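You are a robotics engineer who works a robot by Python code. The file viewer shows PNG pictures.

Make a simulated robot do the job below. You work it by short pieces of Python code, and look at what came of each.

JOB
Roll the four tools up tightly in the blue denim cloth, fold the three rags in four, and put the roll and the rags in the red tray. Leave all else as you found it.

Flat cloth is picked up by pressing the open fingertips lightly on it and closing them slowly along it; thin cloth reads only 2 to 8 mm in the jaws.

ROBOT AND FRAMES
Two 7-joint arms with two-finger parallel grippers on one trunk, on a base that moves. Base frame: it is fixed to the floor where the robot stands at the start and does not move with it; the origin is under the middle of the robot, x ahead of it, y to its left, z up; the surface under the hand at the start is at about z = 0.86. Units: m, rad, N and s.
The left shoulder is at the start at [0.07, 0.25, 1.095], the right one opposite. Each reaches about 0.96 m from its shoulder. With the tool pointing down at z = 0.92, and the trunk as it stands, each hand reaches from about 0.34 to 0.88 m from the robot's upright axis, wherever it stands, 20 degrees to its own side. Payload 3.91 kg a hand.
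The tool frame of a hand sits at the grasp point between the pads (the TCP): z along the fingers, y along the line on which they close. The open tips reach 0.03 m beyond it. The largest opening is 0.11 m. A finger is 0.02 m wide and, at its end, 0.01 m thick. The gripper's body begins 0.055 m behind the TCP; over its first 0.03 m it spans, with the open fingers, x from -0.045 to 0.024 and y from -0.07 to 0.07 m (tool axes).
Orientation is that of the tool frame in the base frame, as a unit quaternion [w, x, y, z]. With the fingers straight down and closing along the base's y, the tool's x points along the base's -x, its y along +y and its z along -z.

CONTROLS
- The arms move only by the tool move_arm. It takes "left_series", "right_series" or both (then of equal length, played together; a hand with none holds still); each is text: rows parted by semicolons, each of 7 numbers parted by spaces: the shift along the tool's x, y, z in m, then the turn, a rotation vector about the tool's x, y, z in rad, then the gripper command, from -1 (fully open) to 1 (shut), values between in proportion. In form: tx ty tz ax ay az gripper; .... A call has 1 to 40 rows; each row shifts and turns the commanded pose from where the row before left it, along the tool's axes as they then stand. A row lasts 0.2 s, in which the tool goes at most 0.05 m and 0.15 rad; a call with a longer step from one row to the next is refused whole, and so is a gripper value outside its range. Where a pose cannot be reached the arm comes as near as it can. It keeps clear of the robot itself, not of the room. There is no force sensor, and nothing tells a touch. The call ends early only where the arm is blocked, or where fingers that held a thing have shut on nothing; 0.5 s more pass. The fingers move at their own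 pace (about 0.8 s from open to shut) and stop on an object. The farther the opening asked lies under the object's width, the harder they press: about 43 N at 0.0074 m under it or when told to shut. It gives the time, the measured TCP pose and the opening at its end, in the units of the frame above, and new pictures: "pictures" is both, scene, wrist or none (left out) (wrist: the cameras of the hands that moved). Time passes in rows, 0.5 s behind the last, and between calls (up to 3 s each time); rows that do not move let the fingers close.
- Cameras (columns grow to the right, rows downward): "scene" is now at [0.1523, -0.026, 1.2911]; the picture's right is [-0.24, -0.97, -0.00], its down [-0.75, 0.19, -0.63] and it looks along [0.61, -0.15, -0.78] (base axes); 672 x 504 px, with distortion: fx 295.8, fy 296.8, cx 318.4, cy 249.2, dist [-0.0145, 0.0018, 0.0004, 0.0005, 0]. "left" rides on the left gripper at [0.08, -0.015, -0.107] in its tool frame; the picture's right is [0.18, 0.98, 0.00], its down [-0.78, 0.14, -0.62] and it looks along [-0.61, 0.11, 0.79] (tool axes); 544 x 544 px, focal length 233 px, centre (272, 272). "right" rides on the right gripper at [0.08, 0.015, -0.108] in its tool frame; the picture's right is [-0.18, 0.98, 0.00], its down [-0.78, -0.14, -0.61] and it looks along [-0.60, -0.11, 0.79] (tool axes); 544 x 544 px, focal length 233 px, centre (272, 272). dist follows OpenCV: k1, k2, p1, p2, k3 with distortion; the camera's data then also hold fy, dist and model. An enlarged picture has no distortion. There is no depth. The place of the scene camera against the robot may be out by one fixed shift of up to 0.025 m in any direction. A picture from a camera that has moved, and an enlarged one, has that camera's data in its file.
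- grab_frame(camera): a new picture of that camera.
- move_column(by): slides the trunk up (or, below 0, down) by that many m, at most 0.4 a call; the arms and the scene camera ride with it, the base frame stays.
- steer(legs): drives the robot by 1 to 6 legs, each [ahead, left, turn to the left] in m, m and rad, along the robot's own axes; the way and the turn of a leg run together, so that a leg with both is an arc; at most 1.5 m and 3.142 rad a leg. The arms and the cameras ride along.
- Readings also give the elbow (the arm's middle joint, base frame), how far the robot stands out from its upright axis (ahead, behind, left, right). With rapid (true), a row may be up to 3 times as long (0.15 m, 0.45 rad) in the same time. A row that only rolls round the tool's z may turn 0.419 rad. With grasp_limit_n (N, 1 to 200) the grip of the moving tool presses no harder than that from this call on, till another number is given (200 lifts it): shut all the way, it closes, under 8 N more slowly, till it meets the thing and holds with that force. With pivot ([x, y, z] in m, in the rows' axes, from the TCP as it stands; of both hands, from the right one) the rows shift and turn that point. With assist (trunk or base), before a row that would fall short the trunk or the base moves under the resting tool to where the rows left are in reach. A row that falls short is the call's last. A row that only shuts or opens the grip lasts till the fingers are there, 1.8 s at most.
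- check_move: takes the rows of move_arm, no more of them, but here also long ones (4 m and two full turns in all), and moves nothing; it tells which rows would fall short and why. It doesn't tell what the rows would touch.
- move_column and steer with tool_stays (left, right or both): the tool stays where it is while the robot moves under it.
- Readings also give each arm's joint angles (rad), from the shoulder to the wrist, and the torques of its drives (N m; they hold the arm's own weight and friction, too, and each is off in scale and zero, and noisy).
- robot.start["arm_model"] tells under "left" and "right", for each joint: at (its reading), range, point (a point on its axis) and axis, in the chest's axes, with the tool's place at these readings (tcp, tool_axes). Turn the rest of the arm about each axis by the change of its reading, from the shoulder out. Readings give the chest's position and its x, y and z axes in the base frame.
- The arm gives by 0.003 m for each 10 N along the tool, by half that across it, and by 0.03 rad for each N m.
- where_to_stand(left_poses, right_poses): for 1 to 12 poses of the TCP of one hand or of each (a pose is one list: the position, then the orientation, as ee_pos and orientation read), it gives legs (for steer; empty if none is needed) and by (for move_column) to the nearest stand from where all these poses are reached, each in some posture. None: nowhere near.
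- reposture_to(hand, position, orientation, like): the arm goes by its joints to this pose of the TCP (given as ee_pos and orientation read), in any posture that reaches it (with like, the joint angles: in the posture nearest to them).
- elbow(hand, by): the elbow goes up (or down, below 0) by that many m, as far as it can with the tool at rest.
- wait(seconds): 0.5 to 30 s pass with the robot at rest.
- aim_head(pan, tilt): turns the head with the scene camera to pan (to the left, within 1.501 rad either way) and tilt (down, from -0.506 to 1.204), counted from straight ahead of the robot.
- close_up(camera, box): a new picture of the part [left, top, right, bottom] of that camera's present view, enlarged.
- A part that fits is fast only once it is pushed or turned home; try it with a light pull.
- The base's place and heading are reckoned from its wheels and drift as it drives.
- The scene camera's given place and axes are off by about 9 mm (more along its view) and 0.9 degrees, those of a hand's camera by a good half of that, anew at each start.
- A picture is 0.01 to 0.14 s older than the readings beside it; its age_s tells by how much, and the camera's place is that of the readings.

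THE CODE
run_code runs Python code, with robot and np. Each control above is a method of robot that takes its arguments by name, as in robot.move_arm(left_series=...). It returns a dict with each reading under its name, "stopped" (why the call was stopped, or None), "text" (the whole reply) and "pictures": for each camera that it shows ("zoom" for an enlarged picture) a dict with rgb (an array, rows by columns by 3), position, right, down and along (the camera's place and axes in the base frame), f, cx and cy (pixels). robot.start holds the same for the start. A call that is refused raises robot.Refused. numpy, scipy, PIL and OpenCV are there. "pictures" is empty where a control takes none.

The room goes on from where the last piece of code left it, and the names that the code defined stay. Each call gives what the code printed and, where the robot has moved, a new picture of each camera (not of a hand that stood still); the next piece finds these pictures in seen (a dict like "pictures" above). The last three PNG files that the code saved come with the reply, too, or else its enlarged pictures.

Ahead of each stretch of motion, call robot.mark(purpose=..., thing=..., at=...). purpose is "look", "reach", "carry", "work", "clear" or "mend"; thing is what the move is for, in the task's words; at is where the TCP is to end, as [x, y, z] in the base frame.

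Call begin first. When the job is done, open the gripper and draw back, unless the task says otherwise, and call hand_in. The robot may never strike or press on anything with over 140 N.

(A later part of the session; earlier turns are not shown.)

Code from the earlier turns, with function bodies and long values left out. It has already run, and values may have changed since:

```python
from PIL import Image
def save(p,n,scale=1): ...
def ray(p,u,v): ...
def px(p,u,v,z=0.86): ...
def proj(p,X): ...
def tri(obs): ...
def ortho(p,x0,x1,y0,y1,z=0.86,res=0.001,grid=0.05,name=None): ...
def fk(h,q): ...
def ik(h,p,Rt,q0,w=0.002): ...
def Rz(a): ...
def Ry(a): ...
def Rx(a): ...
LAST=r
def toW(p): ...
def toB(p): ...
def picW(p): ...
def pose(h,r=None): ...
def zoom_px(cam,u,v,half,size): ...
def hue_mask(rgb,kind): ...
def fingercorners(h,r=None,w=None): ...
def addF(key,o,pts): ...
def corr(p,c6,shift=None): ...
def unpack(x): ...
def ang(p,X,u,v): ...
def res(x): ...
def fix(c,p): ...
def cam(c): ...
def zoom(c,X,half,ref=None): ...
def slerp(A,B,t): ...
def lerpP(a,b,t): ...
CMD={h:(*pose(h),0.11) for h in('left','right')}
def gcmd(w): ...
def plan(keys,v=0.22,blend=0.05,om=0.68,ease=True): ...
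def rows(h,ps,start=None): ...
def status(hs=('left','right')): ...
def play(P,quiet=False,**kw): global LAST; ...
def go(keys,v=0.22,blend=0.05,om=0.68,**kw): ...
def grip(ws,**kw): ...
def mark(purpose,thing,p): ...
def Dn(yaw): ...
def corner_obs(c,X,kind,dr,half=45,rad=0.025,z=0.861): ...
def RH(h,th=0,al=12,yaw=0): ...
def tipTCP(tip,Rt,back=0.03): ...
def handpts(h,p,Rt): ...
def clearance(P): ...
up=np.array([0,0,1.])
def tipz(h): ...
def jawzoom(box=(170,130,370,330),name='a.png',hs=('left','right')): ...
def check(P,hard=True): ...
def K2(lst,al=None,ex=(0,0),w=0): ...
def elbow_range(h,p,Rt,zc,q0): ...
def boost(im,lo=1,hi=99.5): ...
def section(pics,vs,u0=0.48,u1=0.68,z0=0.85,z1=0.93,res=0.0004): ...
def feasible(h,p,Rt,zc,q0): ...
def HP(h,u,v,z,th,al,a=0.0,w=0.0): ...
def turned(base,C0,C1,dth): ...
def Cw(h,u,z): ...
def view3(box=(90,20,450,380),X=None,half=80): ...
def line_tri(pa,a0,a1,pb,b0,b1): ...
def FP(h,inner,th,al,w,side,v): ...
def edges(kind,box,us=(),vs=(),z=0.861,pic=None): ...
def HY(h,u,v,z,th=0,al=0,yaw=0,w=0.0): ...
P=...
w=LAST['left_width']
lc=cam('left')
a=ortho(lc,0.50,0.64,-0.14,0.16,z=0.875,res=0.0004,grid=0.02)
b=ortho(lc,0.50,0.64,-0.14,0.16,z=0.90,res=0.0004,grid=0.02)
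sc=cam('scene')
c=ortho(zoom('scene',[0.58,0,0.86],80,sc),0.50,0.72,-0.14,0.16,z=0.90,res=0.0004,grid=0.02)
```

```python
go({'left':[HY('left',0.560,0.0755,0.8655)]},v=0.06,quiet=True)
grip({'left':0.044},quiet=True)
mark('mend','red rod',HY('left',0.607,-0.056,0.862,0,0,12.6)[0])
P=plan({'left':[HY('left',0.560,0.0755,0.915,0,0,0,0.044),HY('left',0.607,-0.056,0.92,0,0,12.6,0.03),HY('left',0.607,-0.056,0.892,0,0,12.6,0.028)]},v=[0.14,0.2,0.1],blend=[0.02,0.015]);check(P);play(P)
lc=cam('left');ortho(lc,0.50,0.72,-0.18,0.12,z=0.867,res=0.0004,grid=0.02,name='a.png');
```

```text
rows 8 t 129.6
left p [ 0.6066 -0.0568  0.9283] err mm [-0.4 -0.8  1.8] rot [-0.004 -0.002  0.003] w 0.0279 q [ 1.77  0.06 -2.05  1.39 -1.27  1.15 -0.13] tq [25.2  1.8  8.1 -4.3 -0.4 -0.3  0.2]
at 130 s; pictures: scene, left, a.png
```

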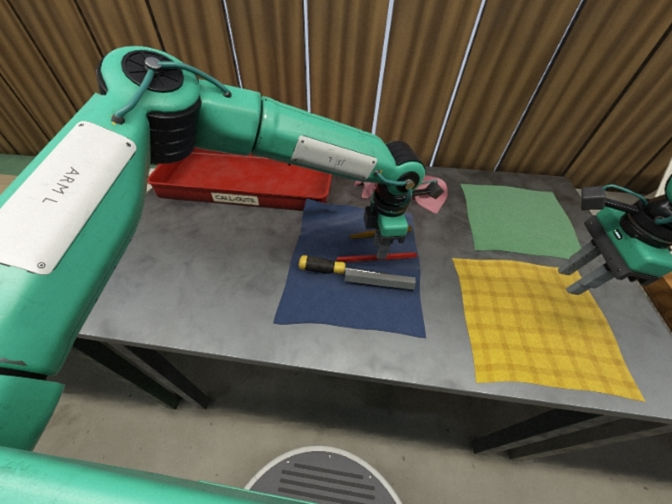

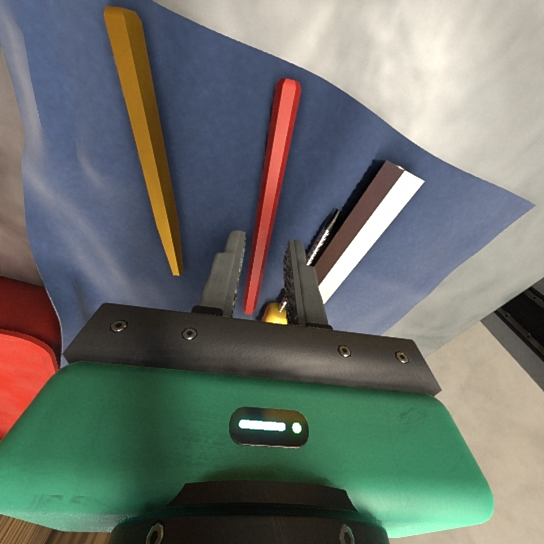

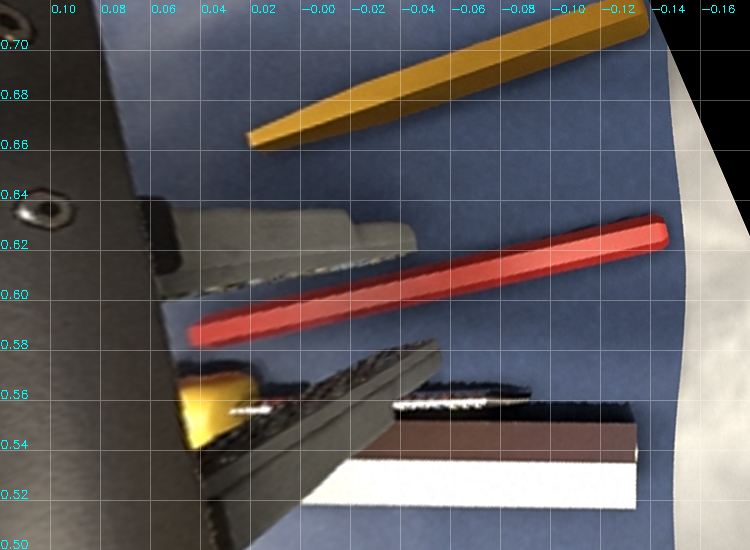

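```python
go({'left':[HY('left',0.607,-0.053,0.8618,0,0,12.7,0.026)]},v=0.07,quiet=True)
grip({'left':0.0})
w=LAST['left_width'];assert 0.009<w<0.016
mark('mend','lay the red rod on the spanner',HY('left',0.54,-0.018,0.888)[0])
go({'left':[HY('left',0.607,-0.053,0.915,0,0,12.7),HY('left',0.540,-0.018,0.92,0,0,0),HY('left',0.540,-0.018,0.902,0,0,0)]},v=[0.12,0.15,0.08],blend=[0.02,0.012])
lc=cam('left');a=ortho(lc,0.50,0.60,-0.16,0.12,z=0.887,res=0.0003,grid=0.02);b=ortho(lc,0.50,0.60,-0.16,0.12,z=0.909,res=0.0003,grid=0.02)
Image.fromarray(np.vstack([a,b])).save('a.png')
```

```text
rows 1 t 131.5
left p [ 0.6066 -0.0535  0.8976] err mm [-0.4 -0.5  1.3] rot [-0.004 -0.002  0.001] w 0.0129 q [ 1.74  0.05 -2.09  1.38 -1.28  1.1  -0.13] tq [24.8  1.4  8.1 -3.5 -0.2 -0.3  0.2]
rows 7 t 133.2
left p [ 0.5393 -0.0186  0.9376] err mm [-0.7 -0.6  1.1] rot [-0.005 -0.004  0.001] w 0.0129 q [ 1.85  0.18 -2.08  1.7  -1.34  1.09 -0.17] tq [24.2  1.7  8.7 -4.2 -0.4 -0.4  0.2]
at 133 s; pictures: scene, left, a.png
```

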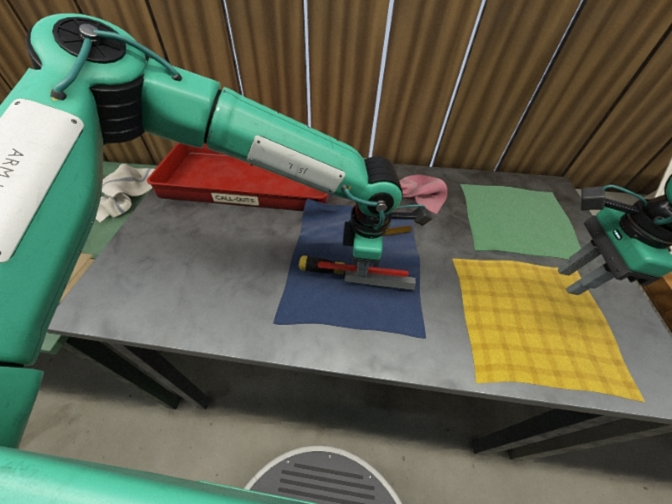

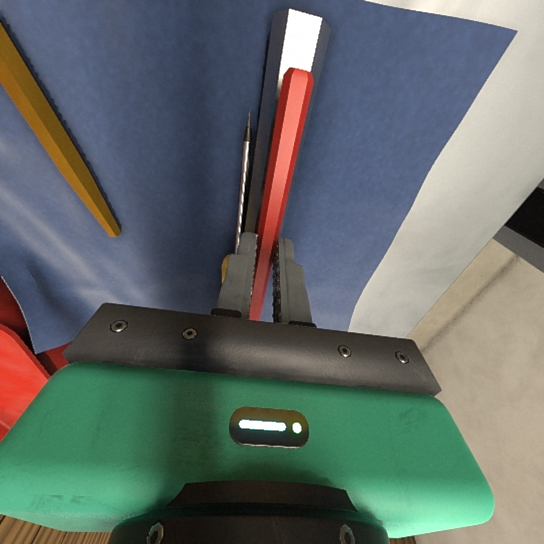

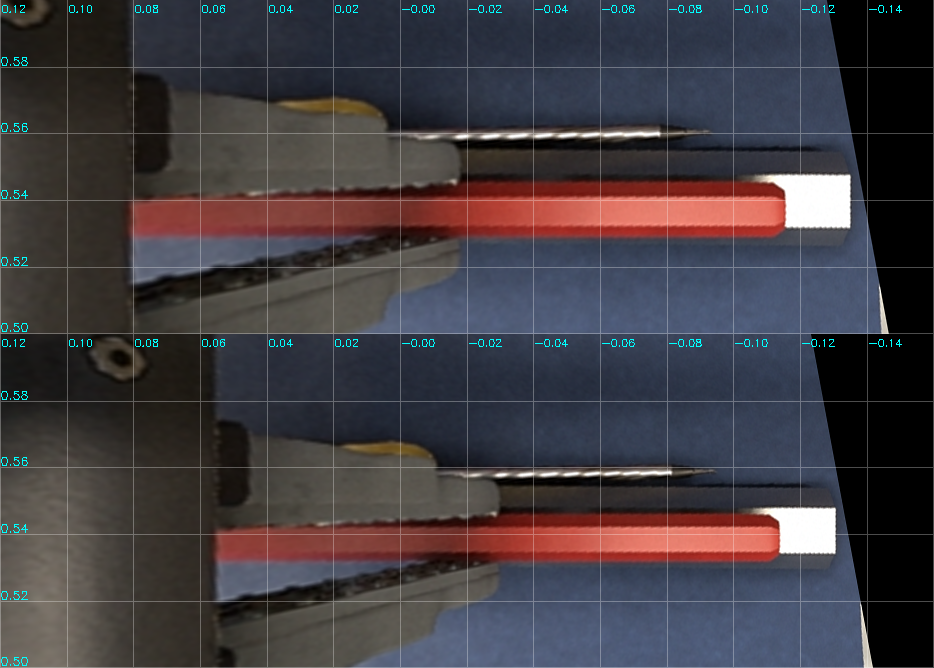

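```python
go({'left':[HY('left',0.5412,-0.017,0.8875)]},v=0.05,quiet=True)
grip({'left':0.024},quiet=True)
mark('mend','punch',HY('left',0.6885,-0.066,0.863,0,0,18.3)[0])
P=plan({'left':[HY('left',0.5412,-0.017,0.925,0,0,0,0.024),HY('left',0.6885,-0.066,0.925,0,0,18.3,0.034),HY('left',0.6885,-0.066,0.895,0,0,18.3,0.034)]},v=[0.12,0.2,0.1],blend=[0.015,0.018]);check(P);play(P)
lc=cam('left');a=ortho(lc,0.62,0.76,-0.18,0.12,z=0.868,res=0.0004,grid=0.02)
sc=cam('scene');b=ortho(zoom('scene',[0.56,0,0.86],80,sc),0.48,0.62,-0.16,0.14,z=0.887,res=0.0004,grid=0.02)
Image.fromarray(np.vstack([a[:,:750],b[:,:750]])).save('a.png')
```

```text
rows 8 t 136.7
left p [ 0.688  -0.0665  0.9315] err mm [-0.5 -0.5  2. ] rot [-0.004 -0.005  0.   ] w 0.034 q [ 1.7  -0.05 -2.05  1.02 -1.2   1.23 -0.28] tq [26.   1.1  7.  -5.5 -0.2 -0.3  0.1]
at 137 s; pictures: scene, left, a.png
```

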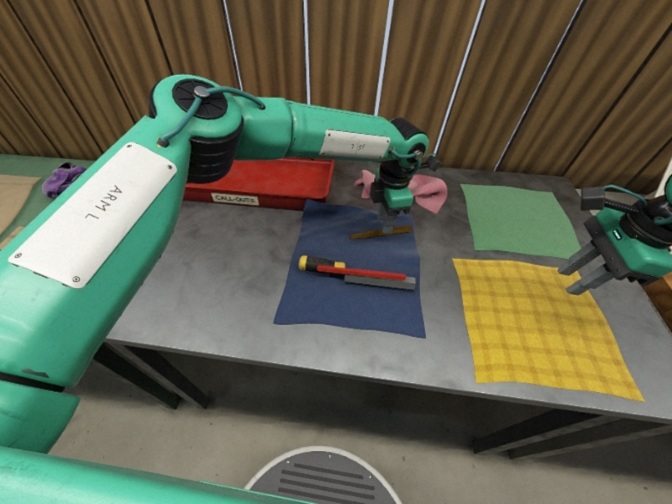

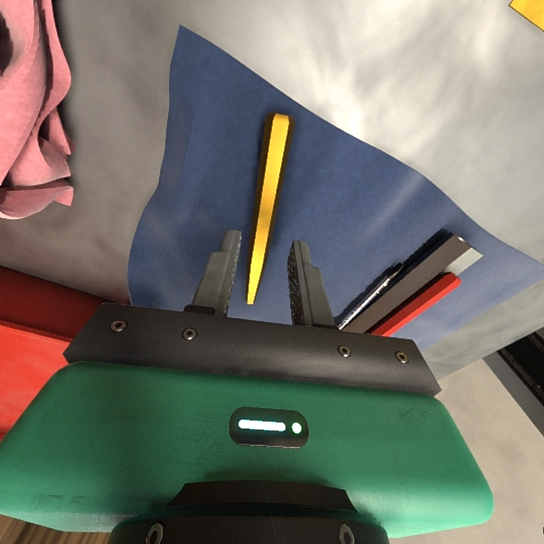

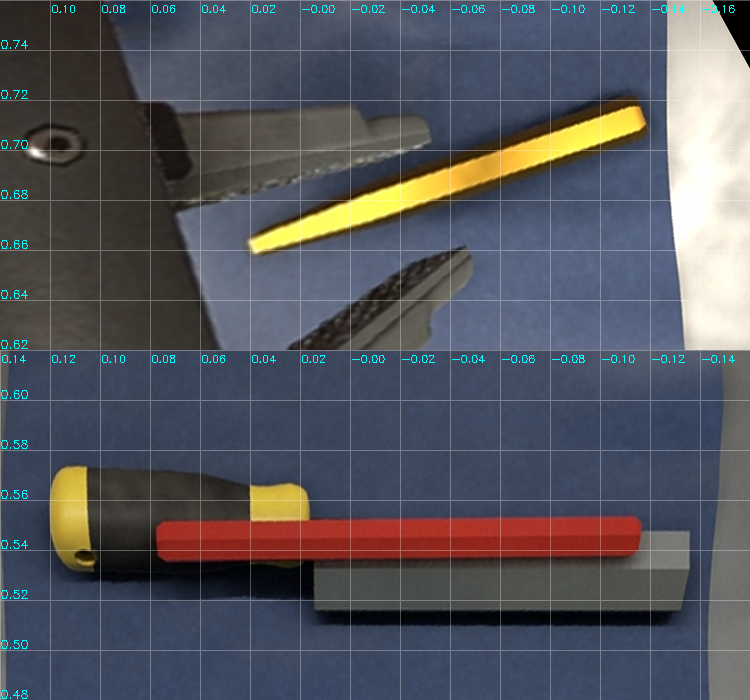

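```python
go({'left':[HY('left',0.6905,-0.0655,0.8625,0,0,18.3,0.032)]},v=0.08,quiet=True)
grip({'left':0.0})
w=LAST['left_width'];assert 0.013<w<0.02
mark('mend','lay the punch by the shaft',HY('left',0.584,-0.032,0.863)[0])
go({'left':[HY('left',0.688,-0.0655,0.892,0,0,18.3),HY('left',0.587,-0.032,0.895,0,0,-2),HY('left',0.5845,-0.032,0.8632,0,0,-2)]},v=[0.1,0.15,0.06],blend=[0.015,0.012])
lc=cam('left');a=ortho(lc,0.50,0.62,-0.16,0.12,z=0.872,res=0.0003,grid=0.02,name='a.png')
grip({'left':0.0225},quiet=True)
VV={'left':0.088,'right':-0.10};AL=10
ue={'left':0.420,'right':0.426}
mark('reach','near edge of the blue denim cloth',HY('left',0.441,0.088,0.863,0,10)[0])
keys={'left':[HY('left',0.5845,-0.032,0.93,0,0,-2,0.0225),HY('left',0.46,0.08,0.935,0,10,0,0.03),HY('left',0.441,0.088,0.89,0,10,0,0.03)],
      'right':[HY('right',0.49,-0.34,0.98,0,10,0,0.03),HY('right',0.45,-0.13,0.935,0,10,0,0.03),HY('right',0.447,-0.10,0.89,0,10,0,0.03)]}
P=plan(keys,v=[0.14,0.2,0.12],blend=[0.015,0.03]);print(clearance(P));check(P);play(P)
lc,rc=cam('left'),cam('right')
Image.fromarray(np.hstack([ortho(lc,0.38,0.62,-0.04,0.18,z=0.865,res=0.0004,grid=0.02),ortho(rc,0.38,0.62,-0.2,0.02,z=0.861,res=0.0004,grid=0.02)])).save('b.png')
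```

```text
rows 1 t 138.5
left p [ 0.6904 -0.0659  0.8991] err mm [-0.1 -0.4  2.1] rot [-0.001 -0.002  0.   ] w 0.0171 q [ 1.65 -0.06 -2.06  0.98 -1.22  1.2  -0.29] tq [25.9  0.5  6.7 -5.2 -0.3 -0.3  0.2]
rows 9 t 140.7
left p [ 0.5848 -0.033   0.899 ] err mm [ 0.3 -1.   1.3] rot [-0.    -0.003  0.005] w 0.0171 q [ 1.75  0.11 -2.09  1.5  -1.34  1.09 -0.32] tq [25.1  1.2  8.8 -4.5 -0.3 -0.2  0.2]
0.032
rows 11 t 144.8
left p [0.4406 0.0918 0.925 ] err mm [-0.4 -1.4  1. ] rot [-0.008 -0.003  0.001] w 0.0312 q [ 1.88  0.55 -2.17  2.17 -1.59  0.88 -0.02] tq [18.5 -0.6  7.6 -2.4 -0.2 -0.4  0.2]
right p [ 0.4473 -0.1056  0.9165] err mm [ 0.3 -0.4 -1.5] rot [-0.006 -0.002 -0.005] w 0.0296 q [ 1.81  0.63 -2.12  2.17 -1.63  0.96 -0.08] tq [21.4 -0.6  5.8  1.3  0.3  0.2  0. ]
at 145 s; pictures: scene, right, left, a.png, b.png
```

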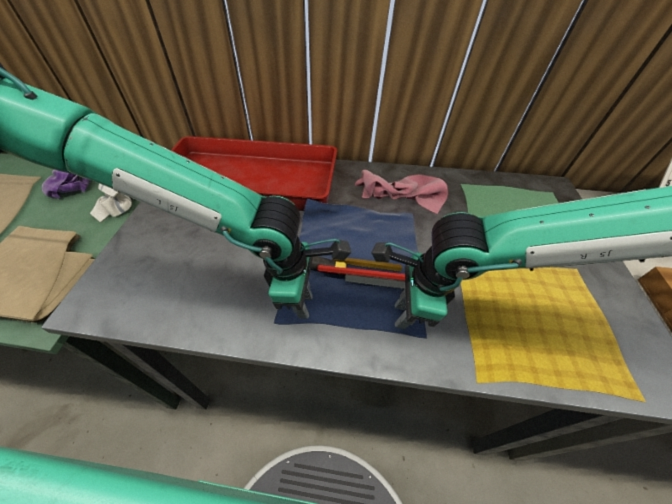

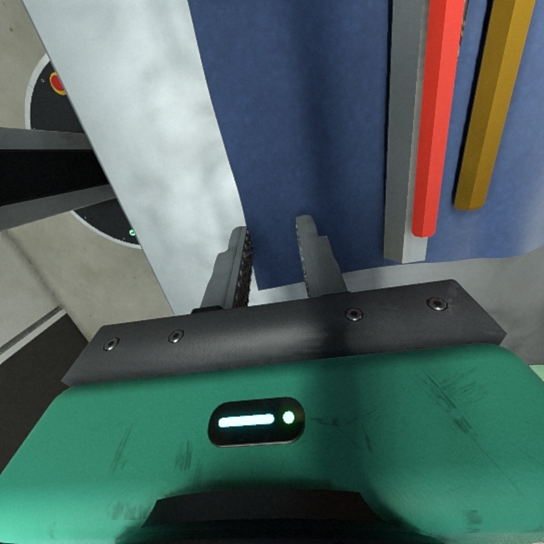

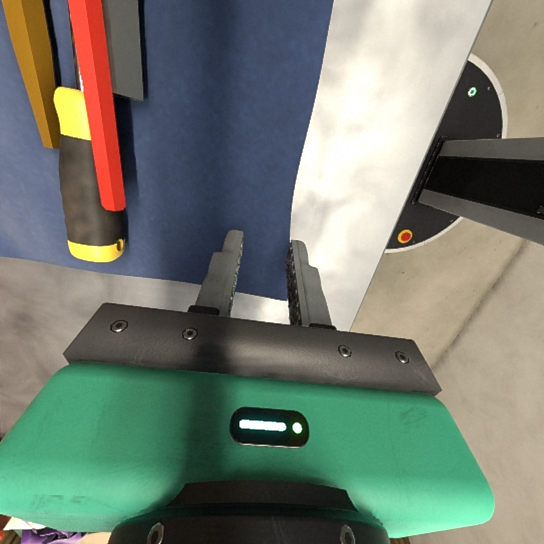

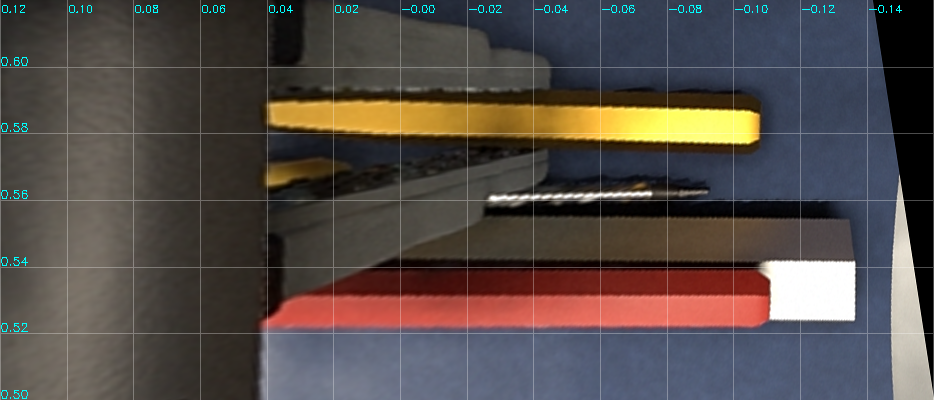

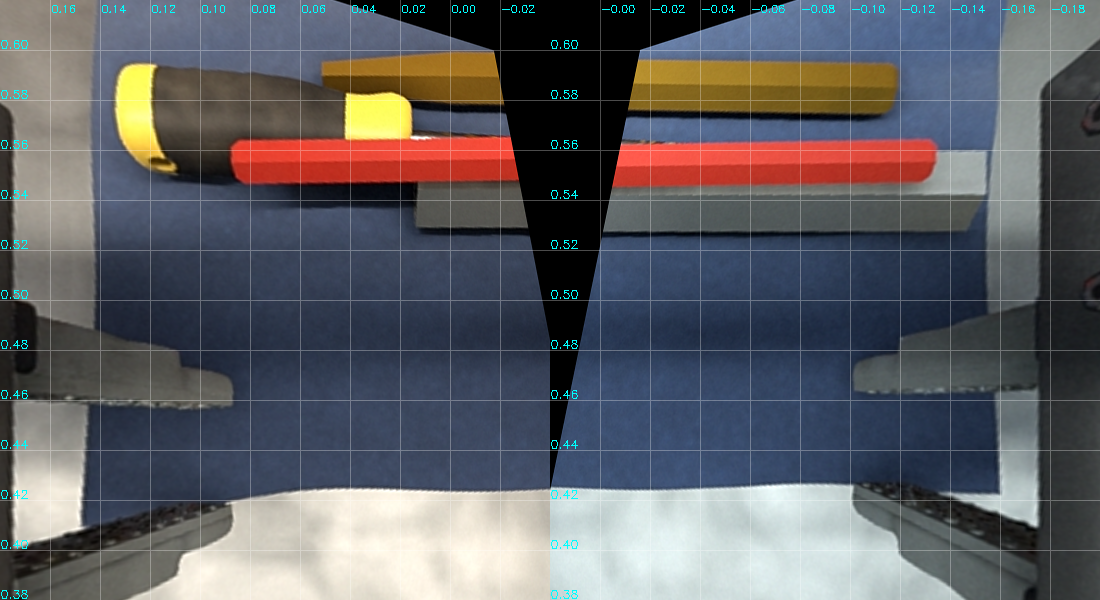

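```python
def errz(h): return pose(h)[0][2]-CMD[h][0][2]
def press(tg,want=0.0022,maxit=3,free=None):
    """tg: hand -> pose; go there and on down until each hand is held back by about want"""
    free=free or {h:errz(h) for h in tg}
    go({h:[(t[0]+0.007*up,t[1],t[2]),t] for h,t in tg.items()},v=[0.1,0.035],blend=0,quiet=True)
    for it in range(maxit):
        e={h:errz(h)-free[h] for h in tg};print('held back mm',{h:round(1000*x,1) for h,x in e.items()},{h:tipz(h).round(4) for h in tg})
        low={h:[(CMD[h][0]-up*(want-e[h]+(0.001 if e[h]<0.0007 else 0)),CMD[h][1],CMD[h][2])] for h in tg if e[h]<want*0.6}
        if not low: break
        play(low,quiet=True)
def pinch(shift,step=0.005,**kw):
    """close slowly; shift: hand -> unit vector along which the hand's middle goes half the closing way"""
    w0=max(CMD[h][2] for h in shift);n=int(round(w0/step));P={}
    for h,d in shift.items():
        p,Rt,w=CMD[h];P[h]=[(p+np.array(d,float)*(w-x)/2,Rt,x) for x in list(np.linspace(w,0,n+1)[1:])+[0]]
    return play(P,**kw)
mark('work','pinch the near edge of the blue denim cloth',HY('left',0.455,0.088,0.863,0,10)[0])
press({'left':HY('left',0.4405,0.088,0.8605,0,10,0,0.03),'right':HY('right',0.4465,-0.10,0.8615,0,10,0,0.03)})
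pinch({'left':[1,0,0],'right':[1,0,0]},grasp_limit_n=200)
print(tipz('left'),tipz('right'))
jawzoom(box=(120,80,420,380));
```

```text
held back mm {'left': np.float64(0.6), 'right': np.float64(3.1)} {'left': array([0.4407, 0.0866, 0.8666]), 'right': array([ 0.4473, -0.1003,  0.8615])}
held back mm {'left': np.float64(3.0), 'right': np.float64(3.1)} {'left': array([0.4408, 0.0861, 0.8664]), 'right': array([ 0.4473, -0.1004,  0.8615])}
rows 7 t 148.8
left p [0.4549 0.0915 0.8958] err mm [-0.6 -1.8  3.9] rot [-0.01   0.     0.006] w 0.0025 q [ 1.83  0.53 -2.2   2.11 -1.62  0.85 -0.05] tq [16.2  0.5  4.6 -3.1 -0.6  0.2  0.2]
right p [ 0.4613 -0.1052  0.8913] err mm [-0.2 -0.   1.8] rot [-0.004 -0.001 -0.001] w 0.0021 q [ 1.76  0.61 -2.14  2.1  -1.65  0.92 -0.11] tq [19.3 -0.4  3.8  0.8 -0.   0.4  0. ]
[0.4549 0.0859 0.8663] [ 0.4613 -0.1001  0.8617]
at 149 s; pictures: scene, right, left, a.png
```

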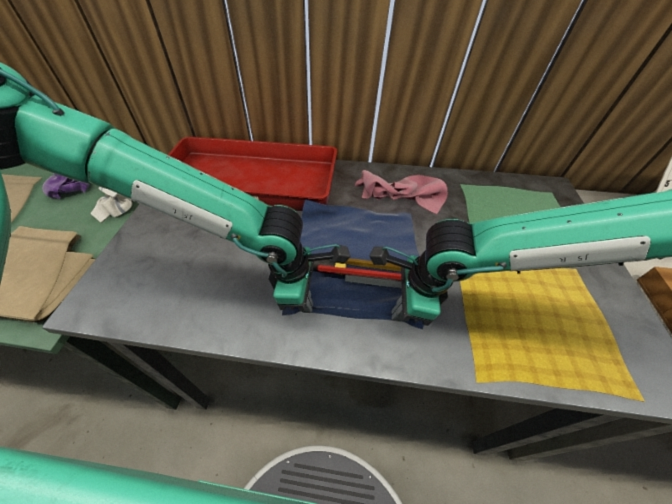

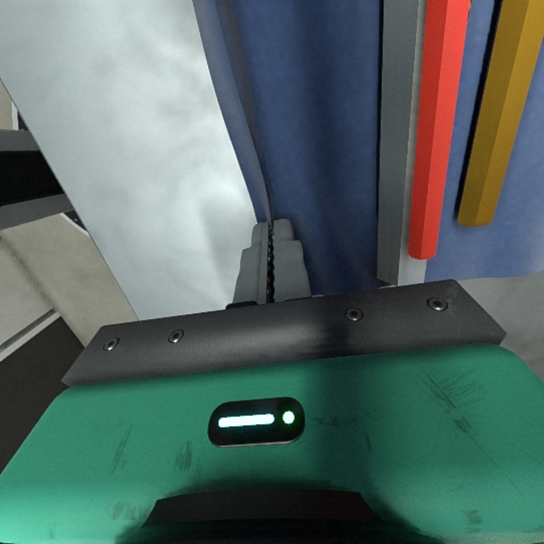

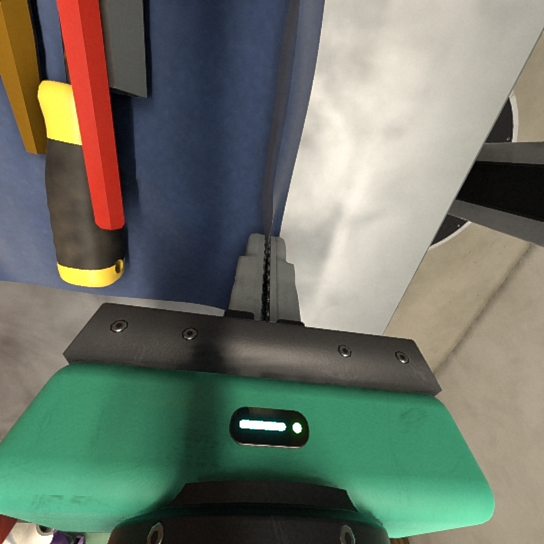

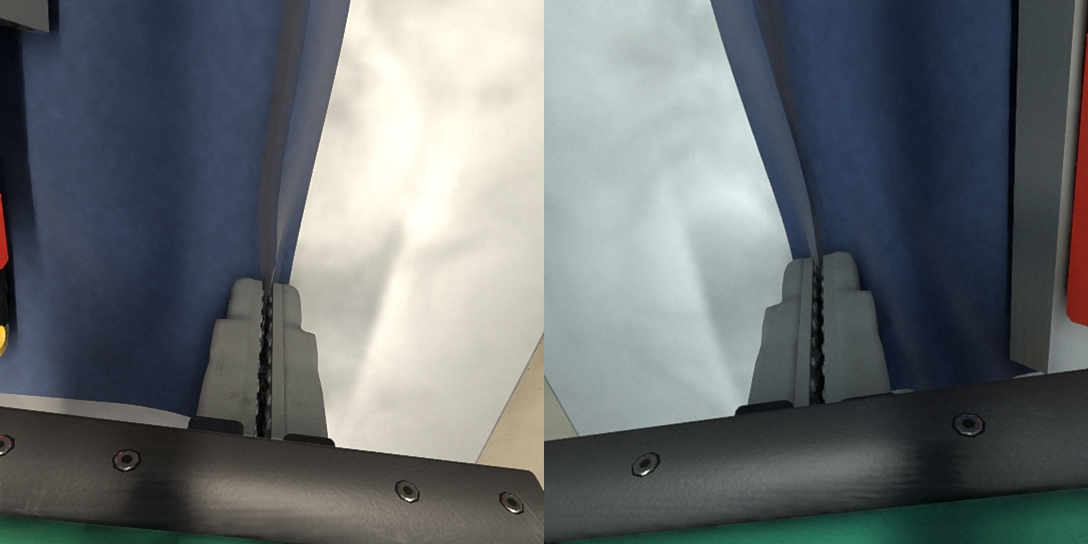

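```python
def two(lst,al=10,vl=None,vr=None):
    """lst of (uL,zL,uR,zR,th,w)"""
    return {'left':[HY('left',e[0],VV['left'] if vl is None else vl,e[1],e[4],al,0,e[5]) for e in lst],'right':[HY('right',e[2],VV['right'] if vr is None else vr,e[3],e[4],al,0,e[5]) for e in lst]}
lst=[(0.448,0.869,0.454,0.869,0,0),(0.422,0.870,0.428,0.870,0,0),(0.432,0.895,0.438,0.893,-8,0),(0.455,0.922,0.459,0.917,-18,0),(0.485,0.934,0.487,0.928,-28,0),(0.520,0.926,0.517,0.919,-38,0),(0.546,0.904,0.539,0.896,-45,0)]
P=plan(two(lst),v=[0.04,0.04,0.08,0.08,0.08,0.08,0.06],blend=[0.004,0.004,0.015,0.015,0.015,0.012],om=0.45);print(clearance(P));check(P)
mark('work','wrap the near edge of the denim over the four tools',P['left'][-1][0])
play(P);print(tipz('left'),tipz('right'))
view3(box=(100,40,440,380),X=[0.53,-0.01,0.88]);
```

```text
0.032
rows 18 t 152.8
left p [0.5663 0.0921 0.9306] err mm [-0.6 -1.1  1.2] rot [-0.006 -0.003  0.003] w 0.0025 q [ 1.61  0.35 -2.    1.26 -0.71  1.6  -0.76] tq [26.1  0.8  8.2 -3.2  0.3  0.3  0.2]
right p [ 0.5604 -0.1053  0.9147] err mm [ 0.5 -0.1 -0.7] rot [-0.001 -0.008 -0.007] w 0.0021 q [ 1.57  0.4  -1.97  1.29 -0.77  1.6  -0.76] tq [28.3  1.6  6.2  0.   0.7  0.8  0. ]
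[0.5455 0.0867 0.9097] [ 0.5397 -0.1     0.8936]
at 153 s; pictures: scene, right, left, b.png, a.png
```

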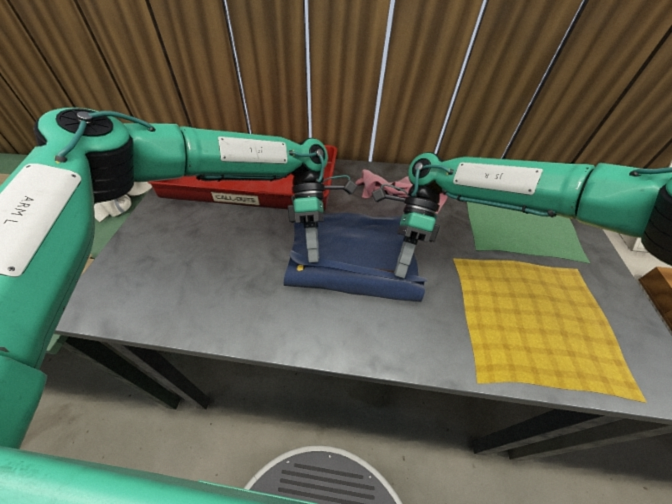

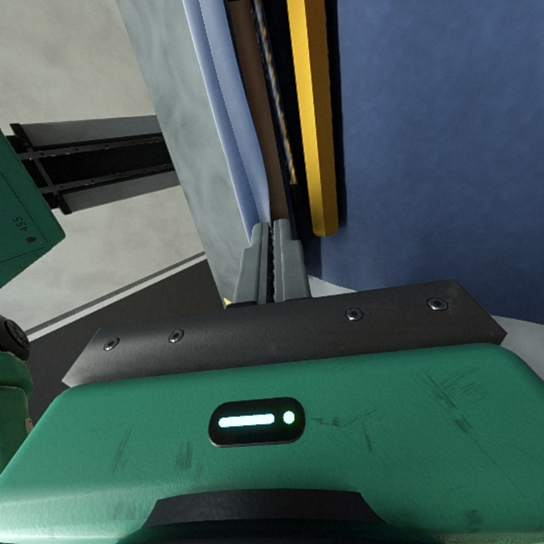

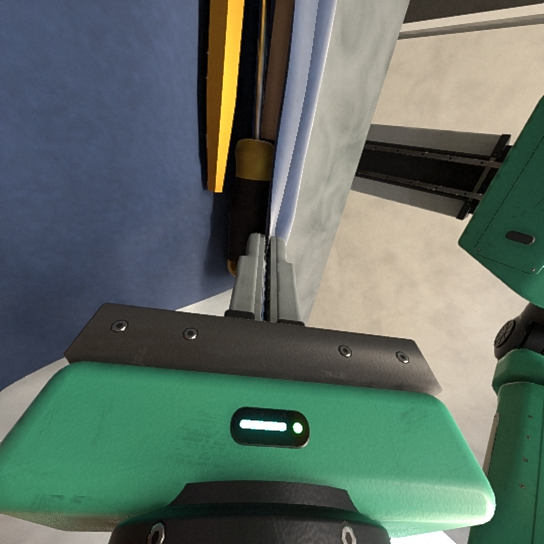

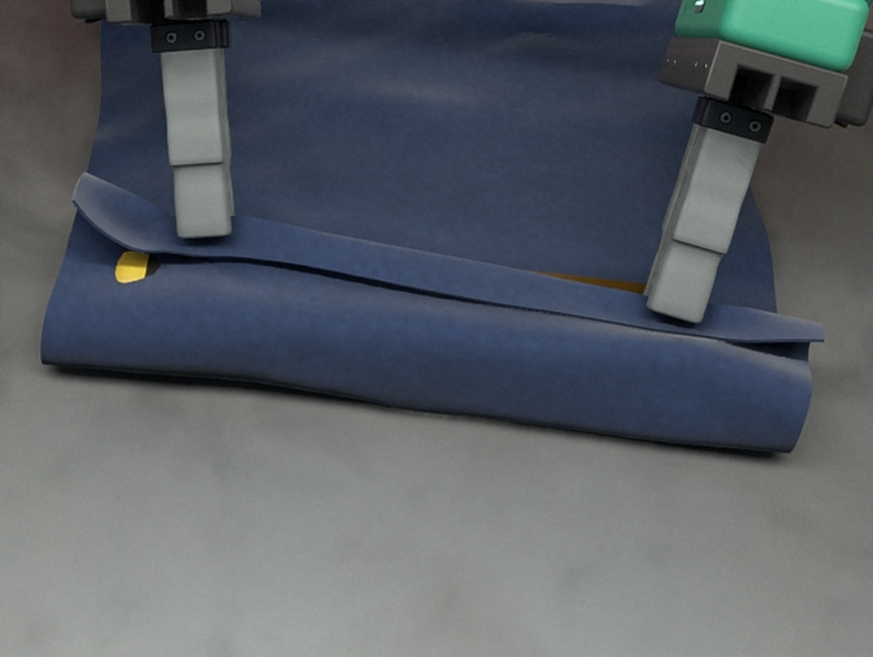

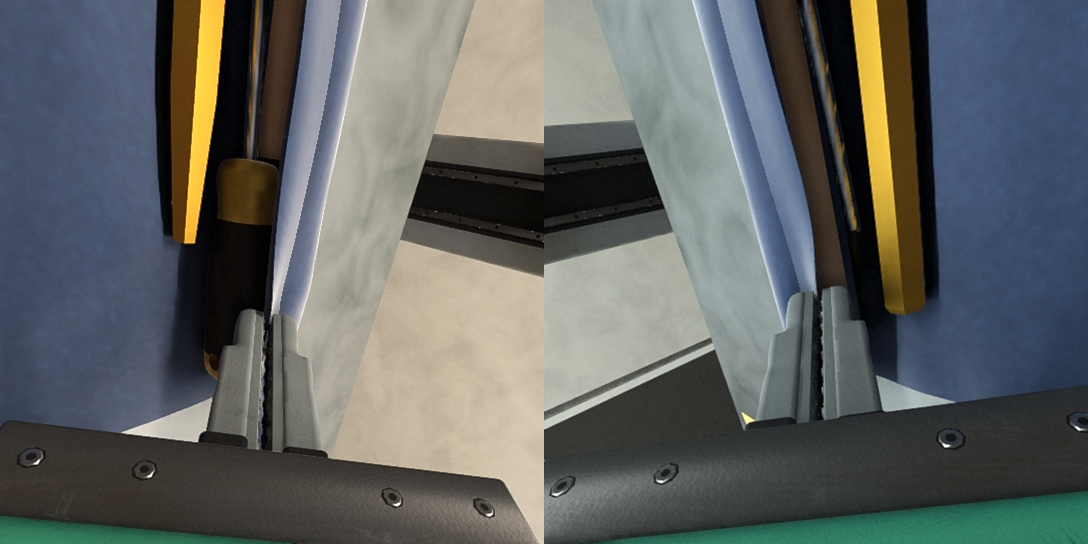

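```python
P=plan(two([(0.551,0.902,0.544,0.892,-45,0)]),v=0.03);play(P,quiet=True)
mark('reach','far edge of the blue denim cloth',HY('left',0.72,0.07,0.89,0,10)[0])
P=plan(two([(0.552,0.907,0.545,0.897,-45,0.016),(0.570,0.913,0.564,0.903,-42,0.028),(0.60,0.935,0.60,0.93,-28,0.03)]),v=[0.03,0.05,0.12],blend=[0,0.01],om=0.5);check(P);play(P)
lc,rc,sc=cam('left'),cam('right'),cam('scene')
zs=zoom('scene',[0.60,-0.01,0.88],100,sc);save(zs,'b.png',1.4)
Image.fromarray(np.hstack([boost(ortho(lc,0.46,0.80,-0.04,0.18,z=0.865,res=0.0005,grid=0.02)),boost(ortho(rc,0.46,0.80,-0.2,0.02,z=0.861,res=0.0005,grid=0.02)),boost(ortho(zs,0.46,0.80,-0.18,0.18,z=0.861,res=0.0005,grid=0.02))])).save('a.png')
```

```text
rows 8 t 156.4
left p [0.6131 0.0927 0.9659] err mm [-0.7 -0.5  0.3] rot [-0.004 -0.004  0.003] w 0.0298 q [ 1.71  0.37 -1.97  1.29 -0.86  1.47 -0.77] tq [25.5  0.6  8.  -3.7  0.1 -0.1  0.2]
right p [ 0.6144 -0.1062  0.9536] err mm [ 0.6 -1.  -1. ] rot [-0.003  0.001 -0.009] w 0.03 q [ 1.68  0.41 -1.96  1.3  -0.9   1.48 -0.78] tq [28.   0.1  6.2 -0.5  0.8  0.5 -0. ]
at 156 s; pictures: scene, right, left, b.png, a.png
```

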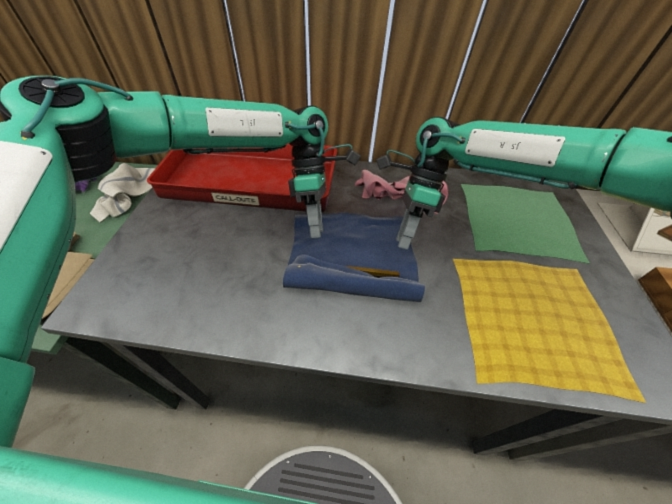

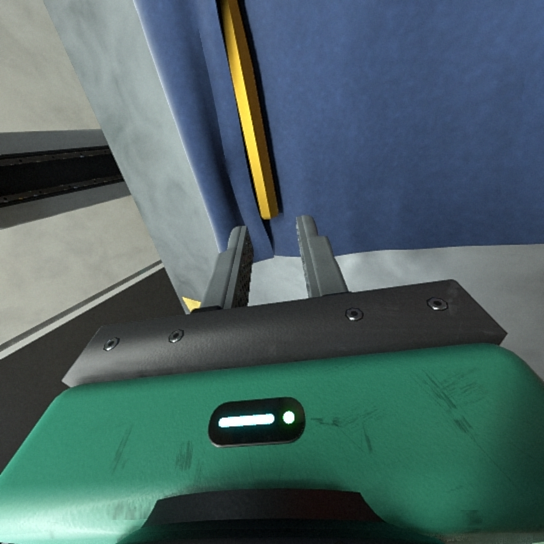

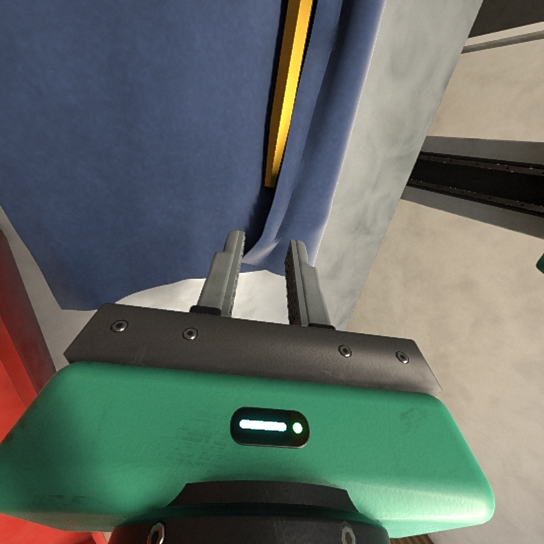

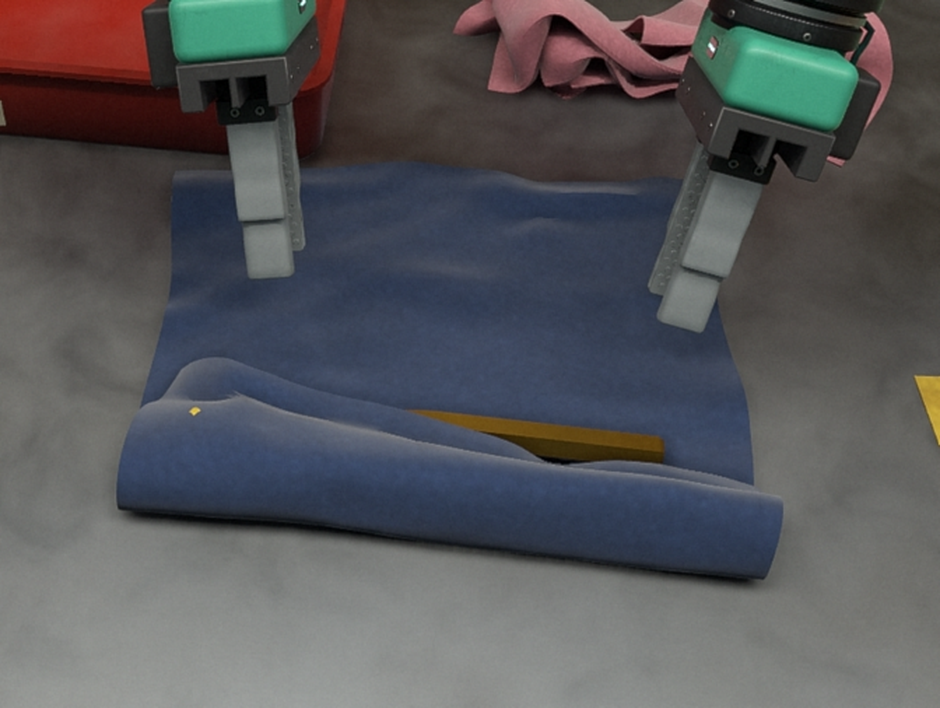

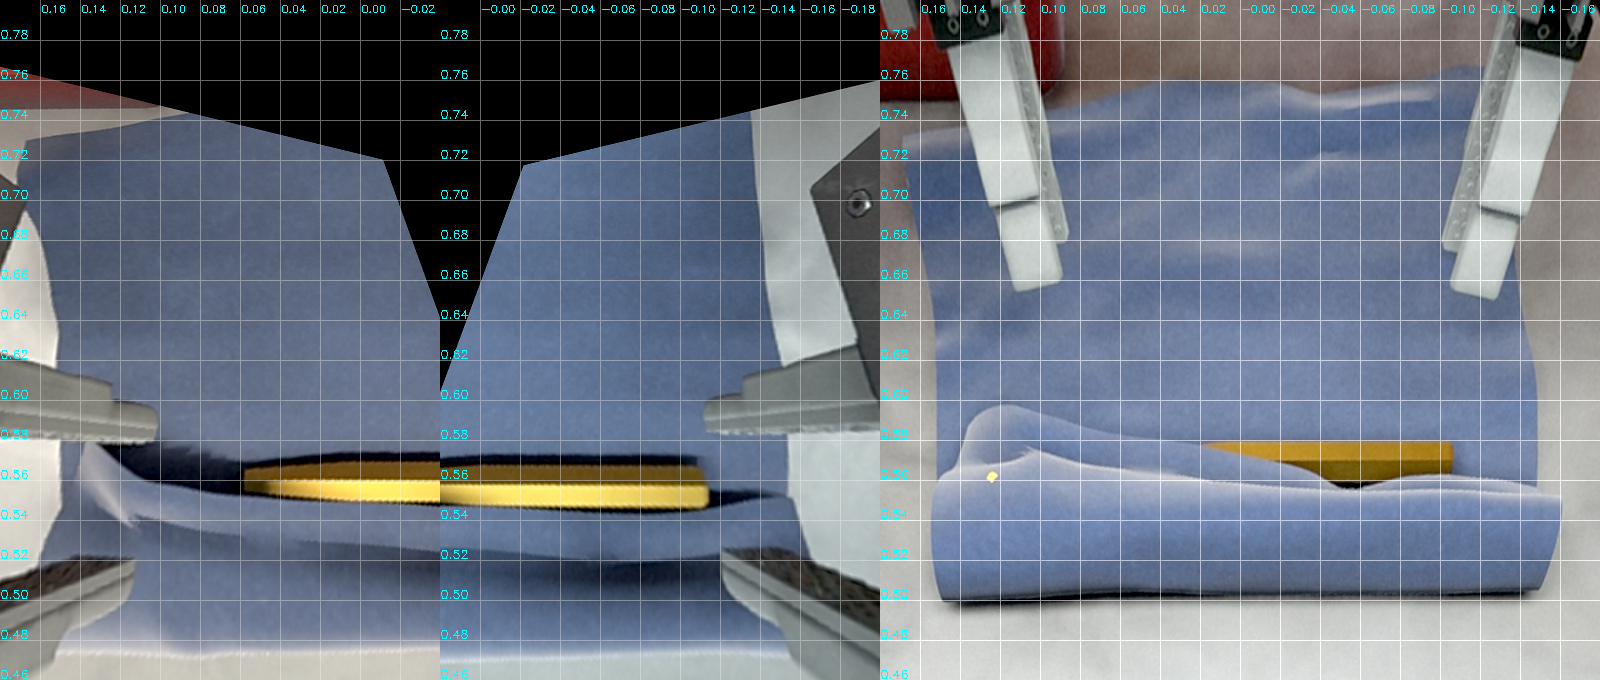

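```python
VV={'left':0.112,'right':-0.085}
P=plan(two([(0.69,0.925,0.715,0.92,-5,0.03),(0.705,0.892,0.735,0.892,0,0.03)]),v=[0.18,0.1],blend=0.02,om=0.6);print(clearance(P));check(P);play(P)
lc,rc,sc=cam('left'),cam('right'),cam('scene')
Image.fromarray(np.hstack([boost(ortho(lc,0.52,0.80,-0.02,0.20,z=0.865,res=0.0004,grid=0.02)),boost(ortho(rc,0.52,0.80,-0.18,0.04,z=0.861,res=0.0004,grid=0.02))])).save('a.png')
```

```text
0.034
rows 6 t 158.1
left p [0.7043 0.1169 0.9275] err mm [-0.7 -0.3  1.5] rot [-0.003 -0.003 -0.003] w 0.0298 q [ 1.72  0.4  -2.04  1.29 -1.18  1.09 -0.81] tq [25.8  0.6  8.2 -3.9 -0.2 -0.5  0.2]
right p [ 0.7362 -0.0916  0.9198] err mm [ 1.2 -1.4 -0.2] rot [-0.002 -0.001 -0.005] w 0.03 q [ 1.66  0.31 -2.    1.11 -1.18  1.13 -0.87] tq [29.8  0.8  6.2 -0.6  0.3  0.1  0. ]
at 158 s; pictures: scene, right, left, a.png
```

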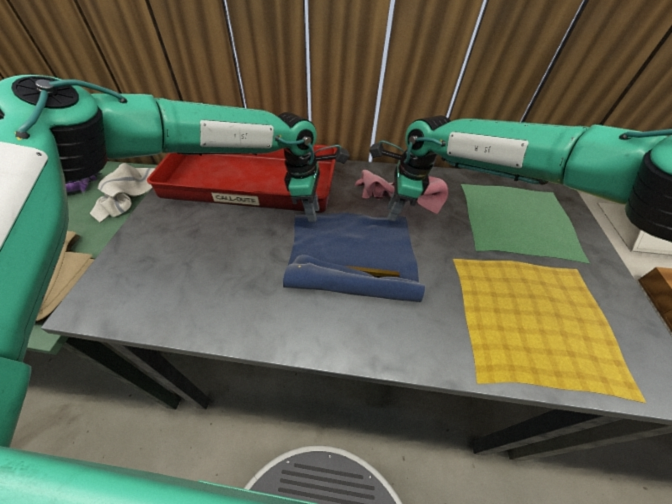

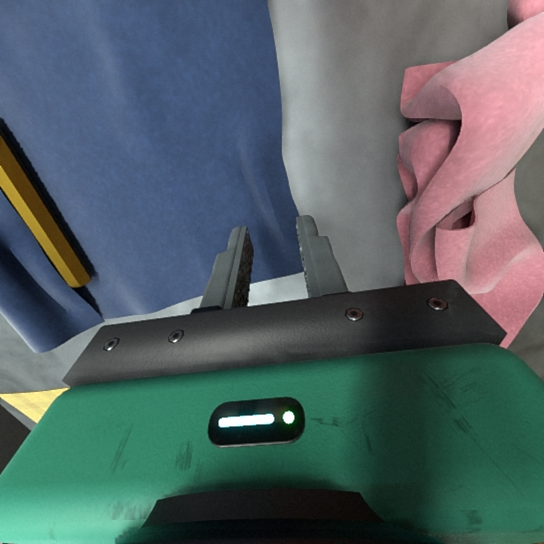

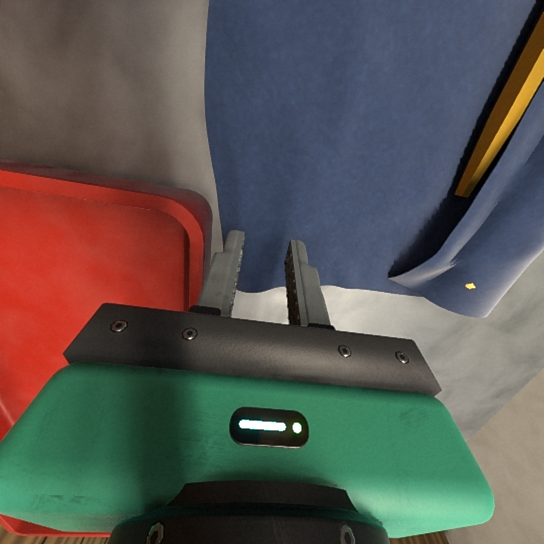

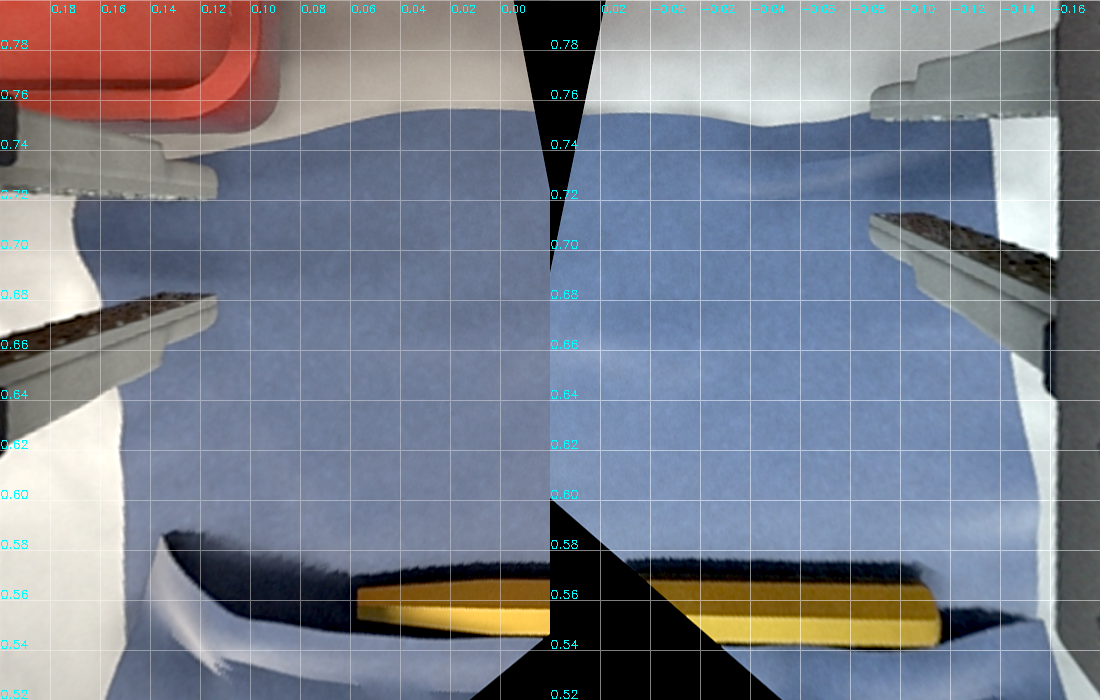

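```python
mark('work','pinch the far edge of the blue denim cloth',HY('left',0.691,0.112,0.863,0,10)[0])
press({'left':HY('left',0.7065,0.112,0.8598,0,10,0,0.03),'right':HY('right',0.730,-0.085,0.8605,0,10,0,0.03)})
pinch({'left':[-1,0,0],'right':[-1,0,0]})
print(tipz('left'),tipz('right'))
jawzoom(box=(120,80,420,380));
```

```text
held back mm {'left': np.float64(1.9), 'right': np.float64(2.7)} {'left': array([0.7063, 0.1113, 0.8677]), 'right': array([ 0.7313, -0.0865,  0.8614])}
rows 7 t 161.3
left p [0.6911 0.1162 0.897 ] err mm [-0.4 -1.   3.2] rot [-0.004 -0.008  0.003] w 0.0017 q [ 1.69  0.4  -2.08  1.33 -1.21  1.02 -0.78] tq [22.7  0.6  6.6 -3.5 -0.2 -0.1  0.2]
right p [ 0.7168 -0.0915  0.8912] err mm [ 1.8 -1.3  2.7] rot [-0.007 -0.003 -0.008] w 0.0027 q [ 1.63  0.33 -2.02  1.18 -1.22  1.08 -0.82] tq [26.2  1.   4.   0.3  0.4  0.4  0. ]
[0.6914 0.1109 0.8675] [ 0.7169 -0.0865  0.8616]
at 162 s; pictures: scene, right, left, a.png
```

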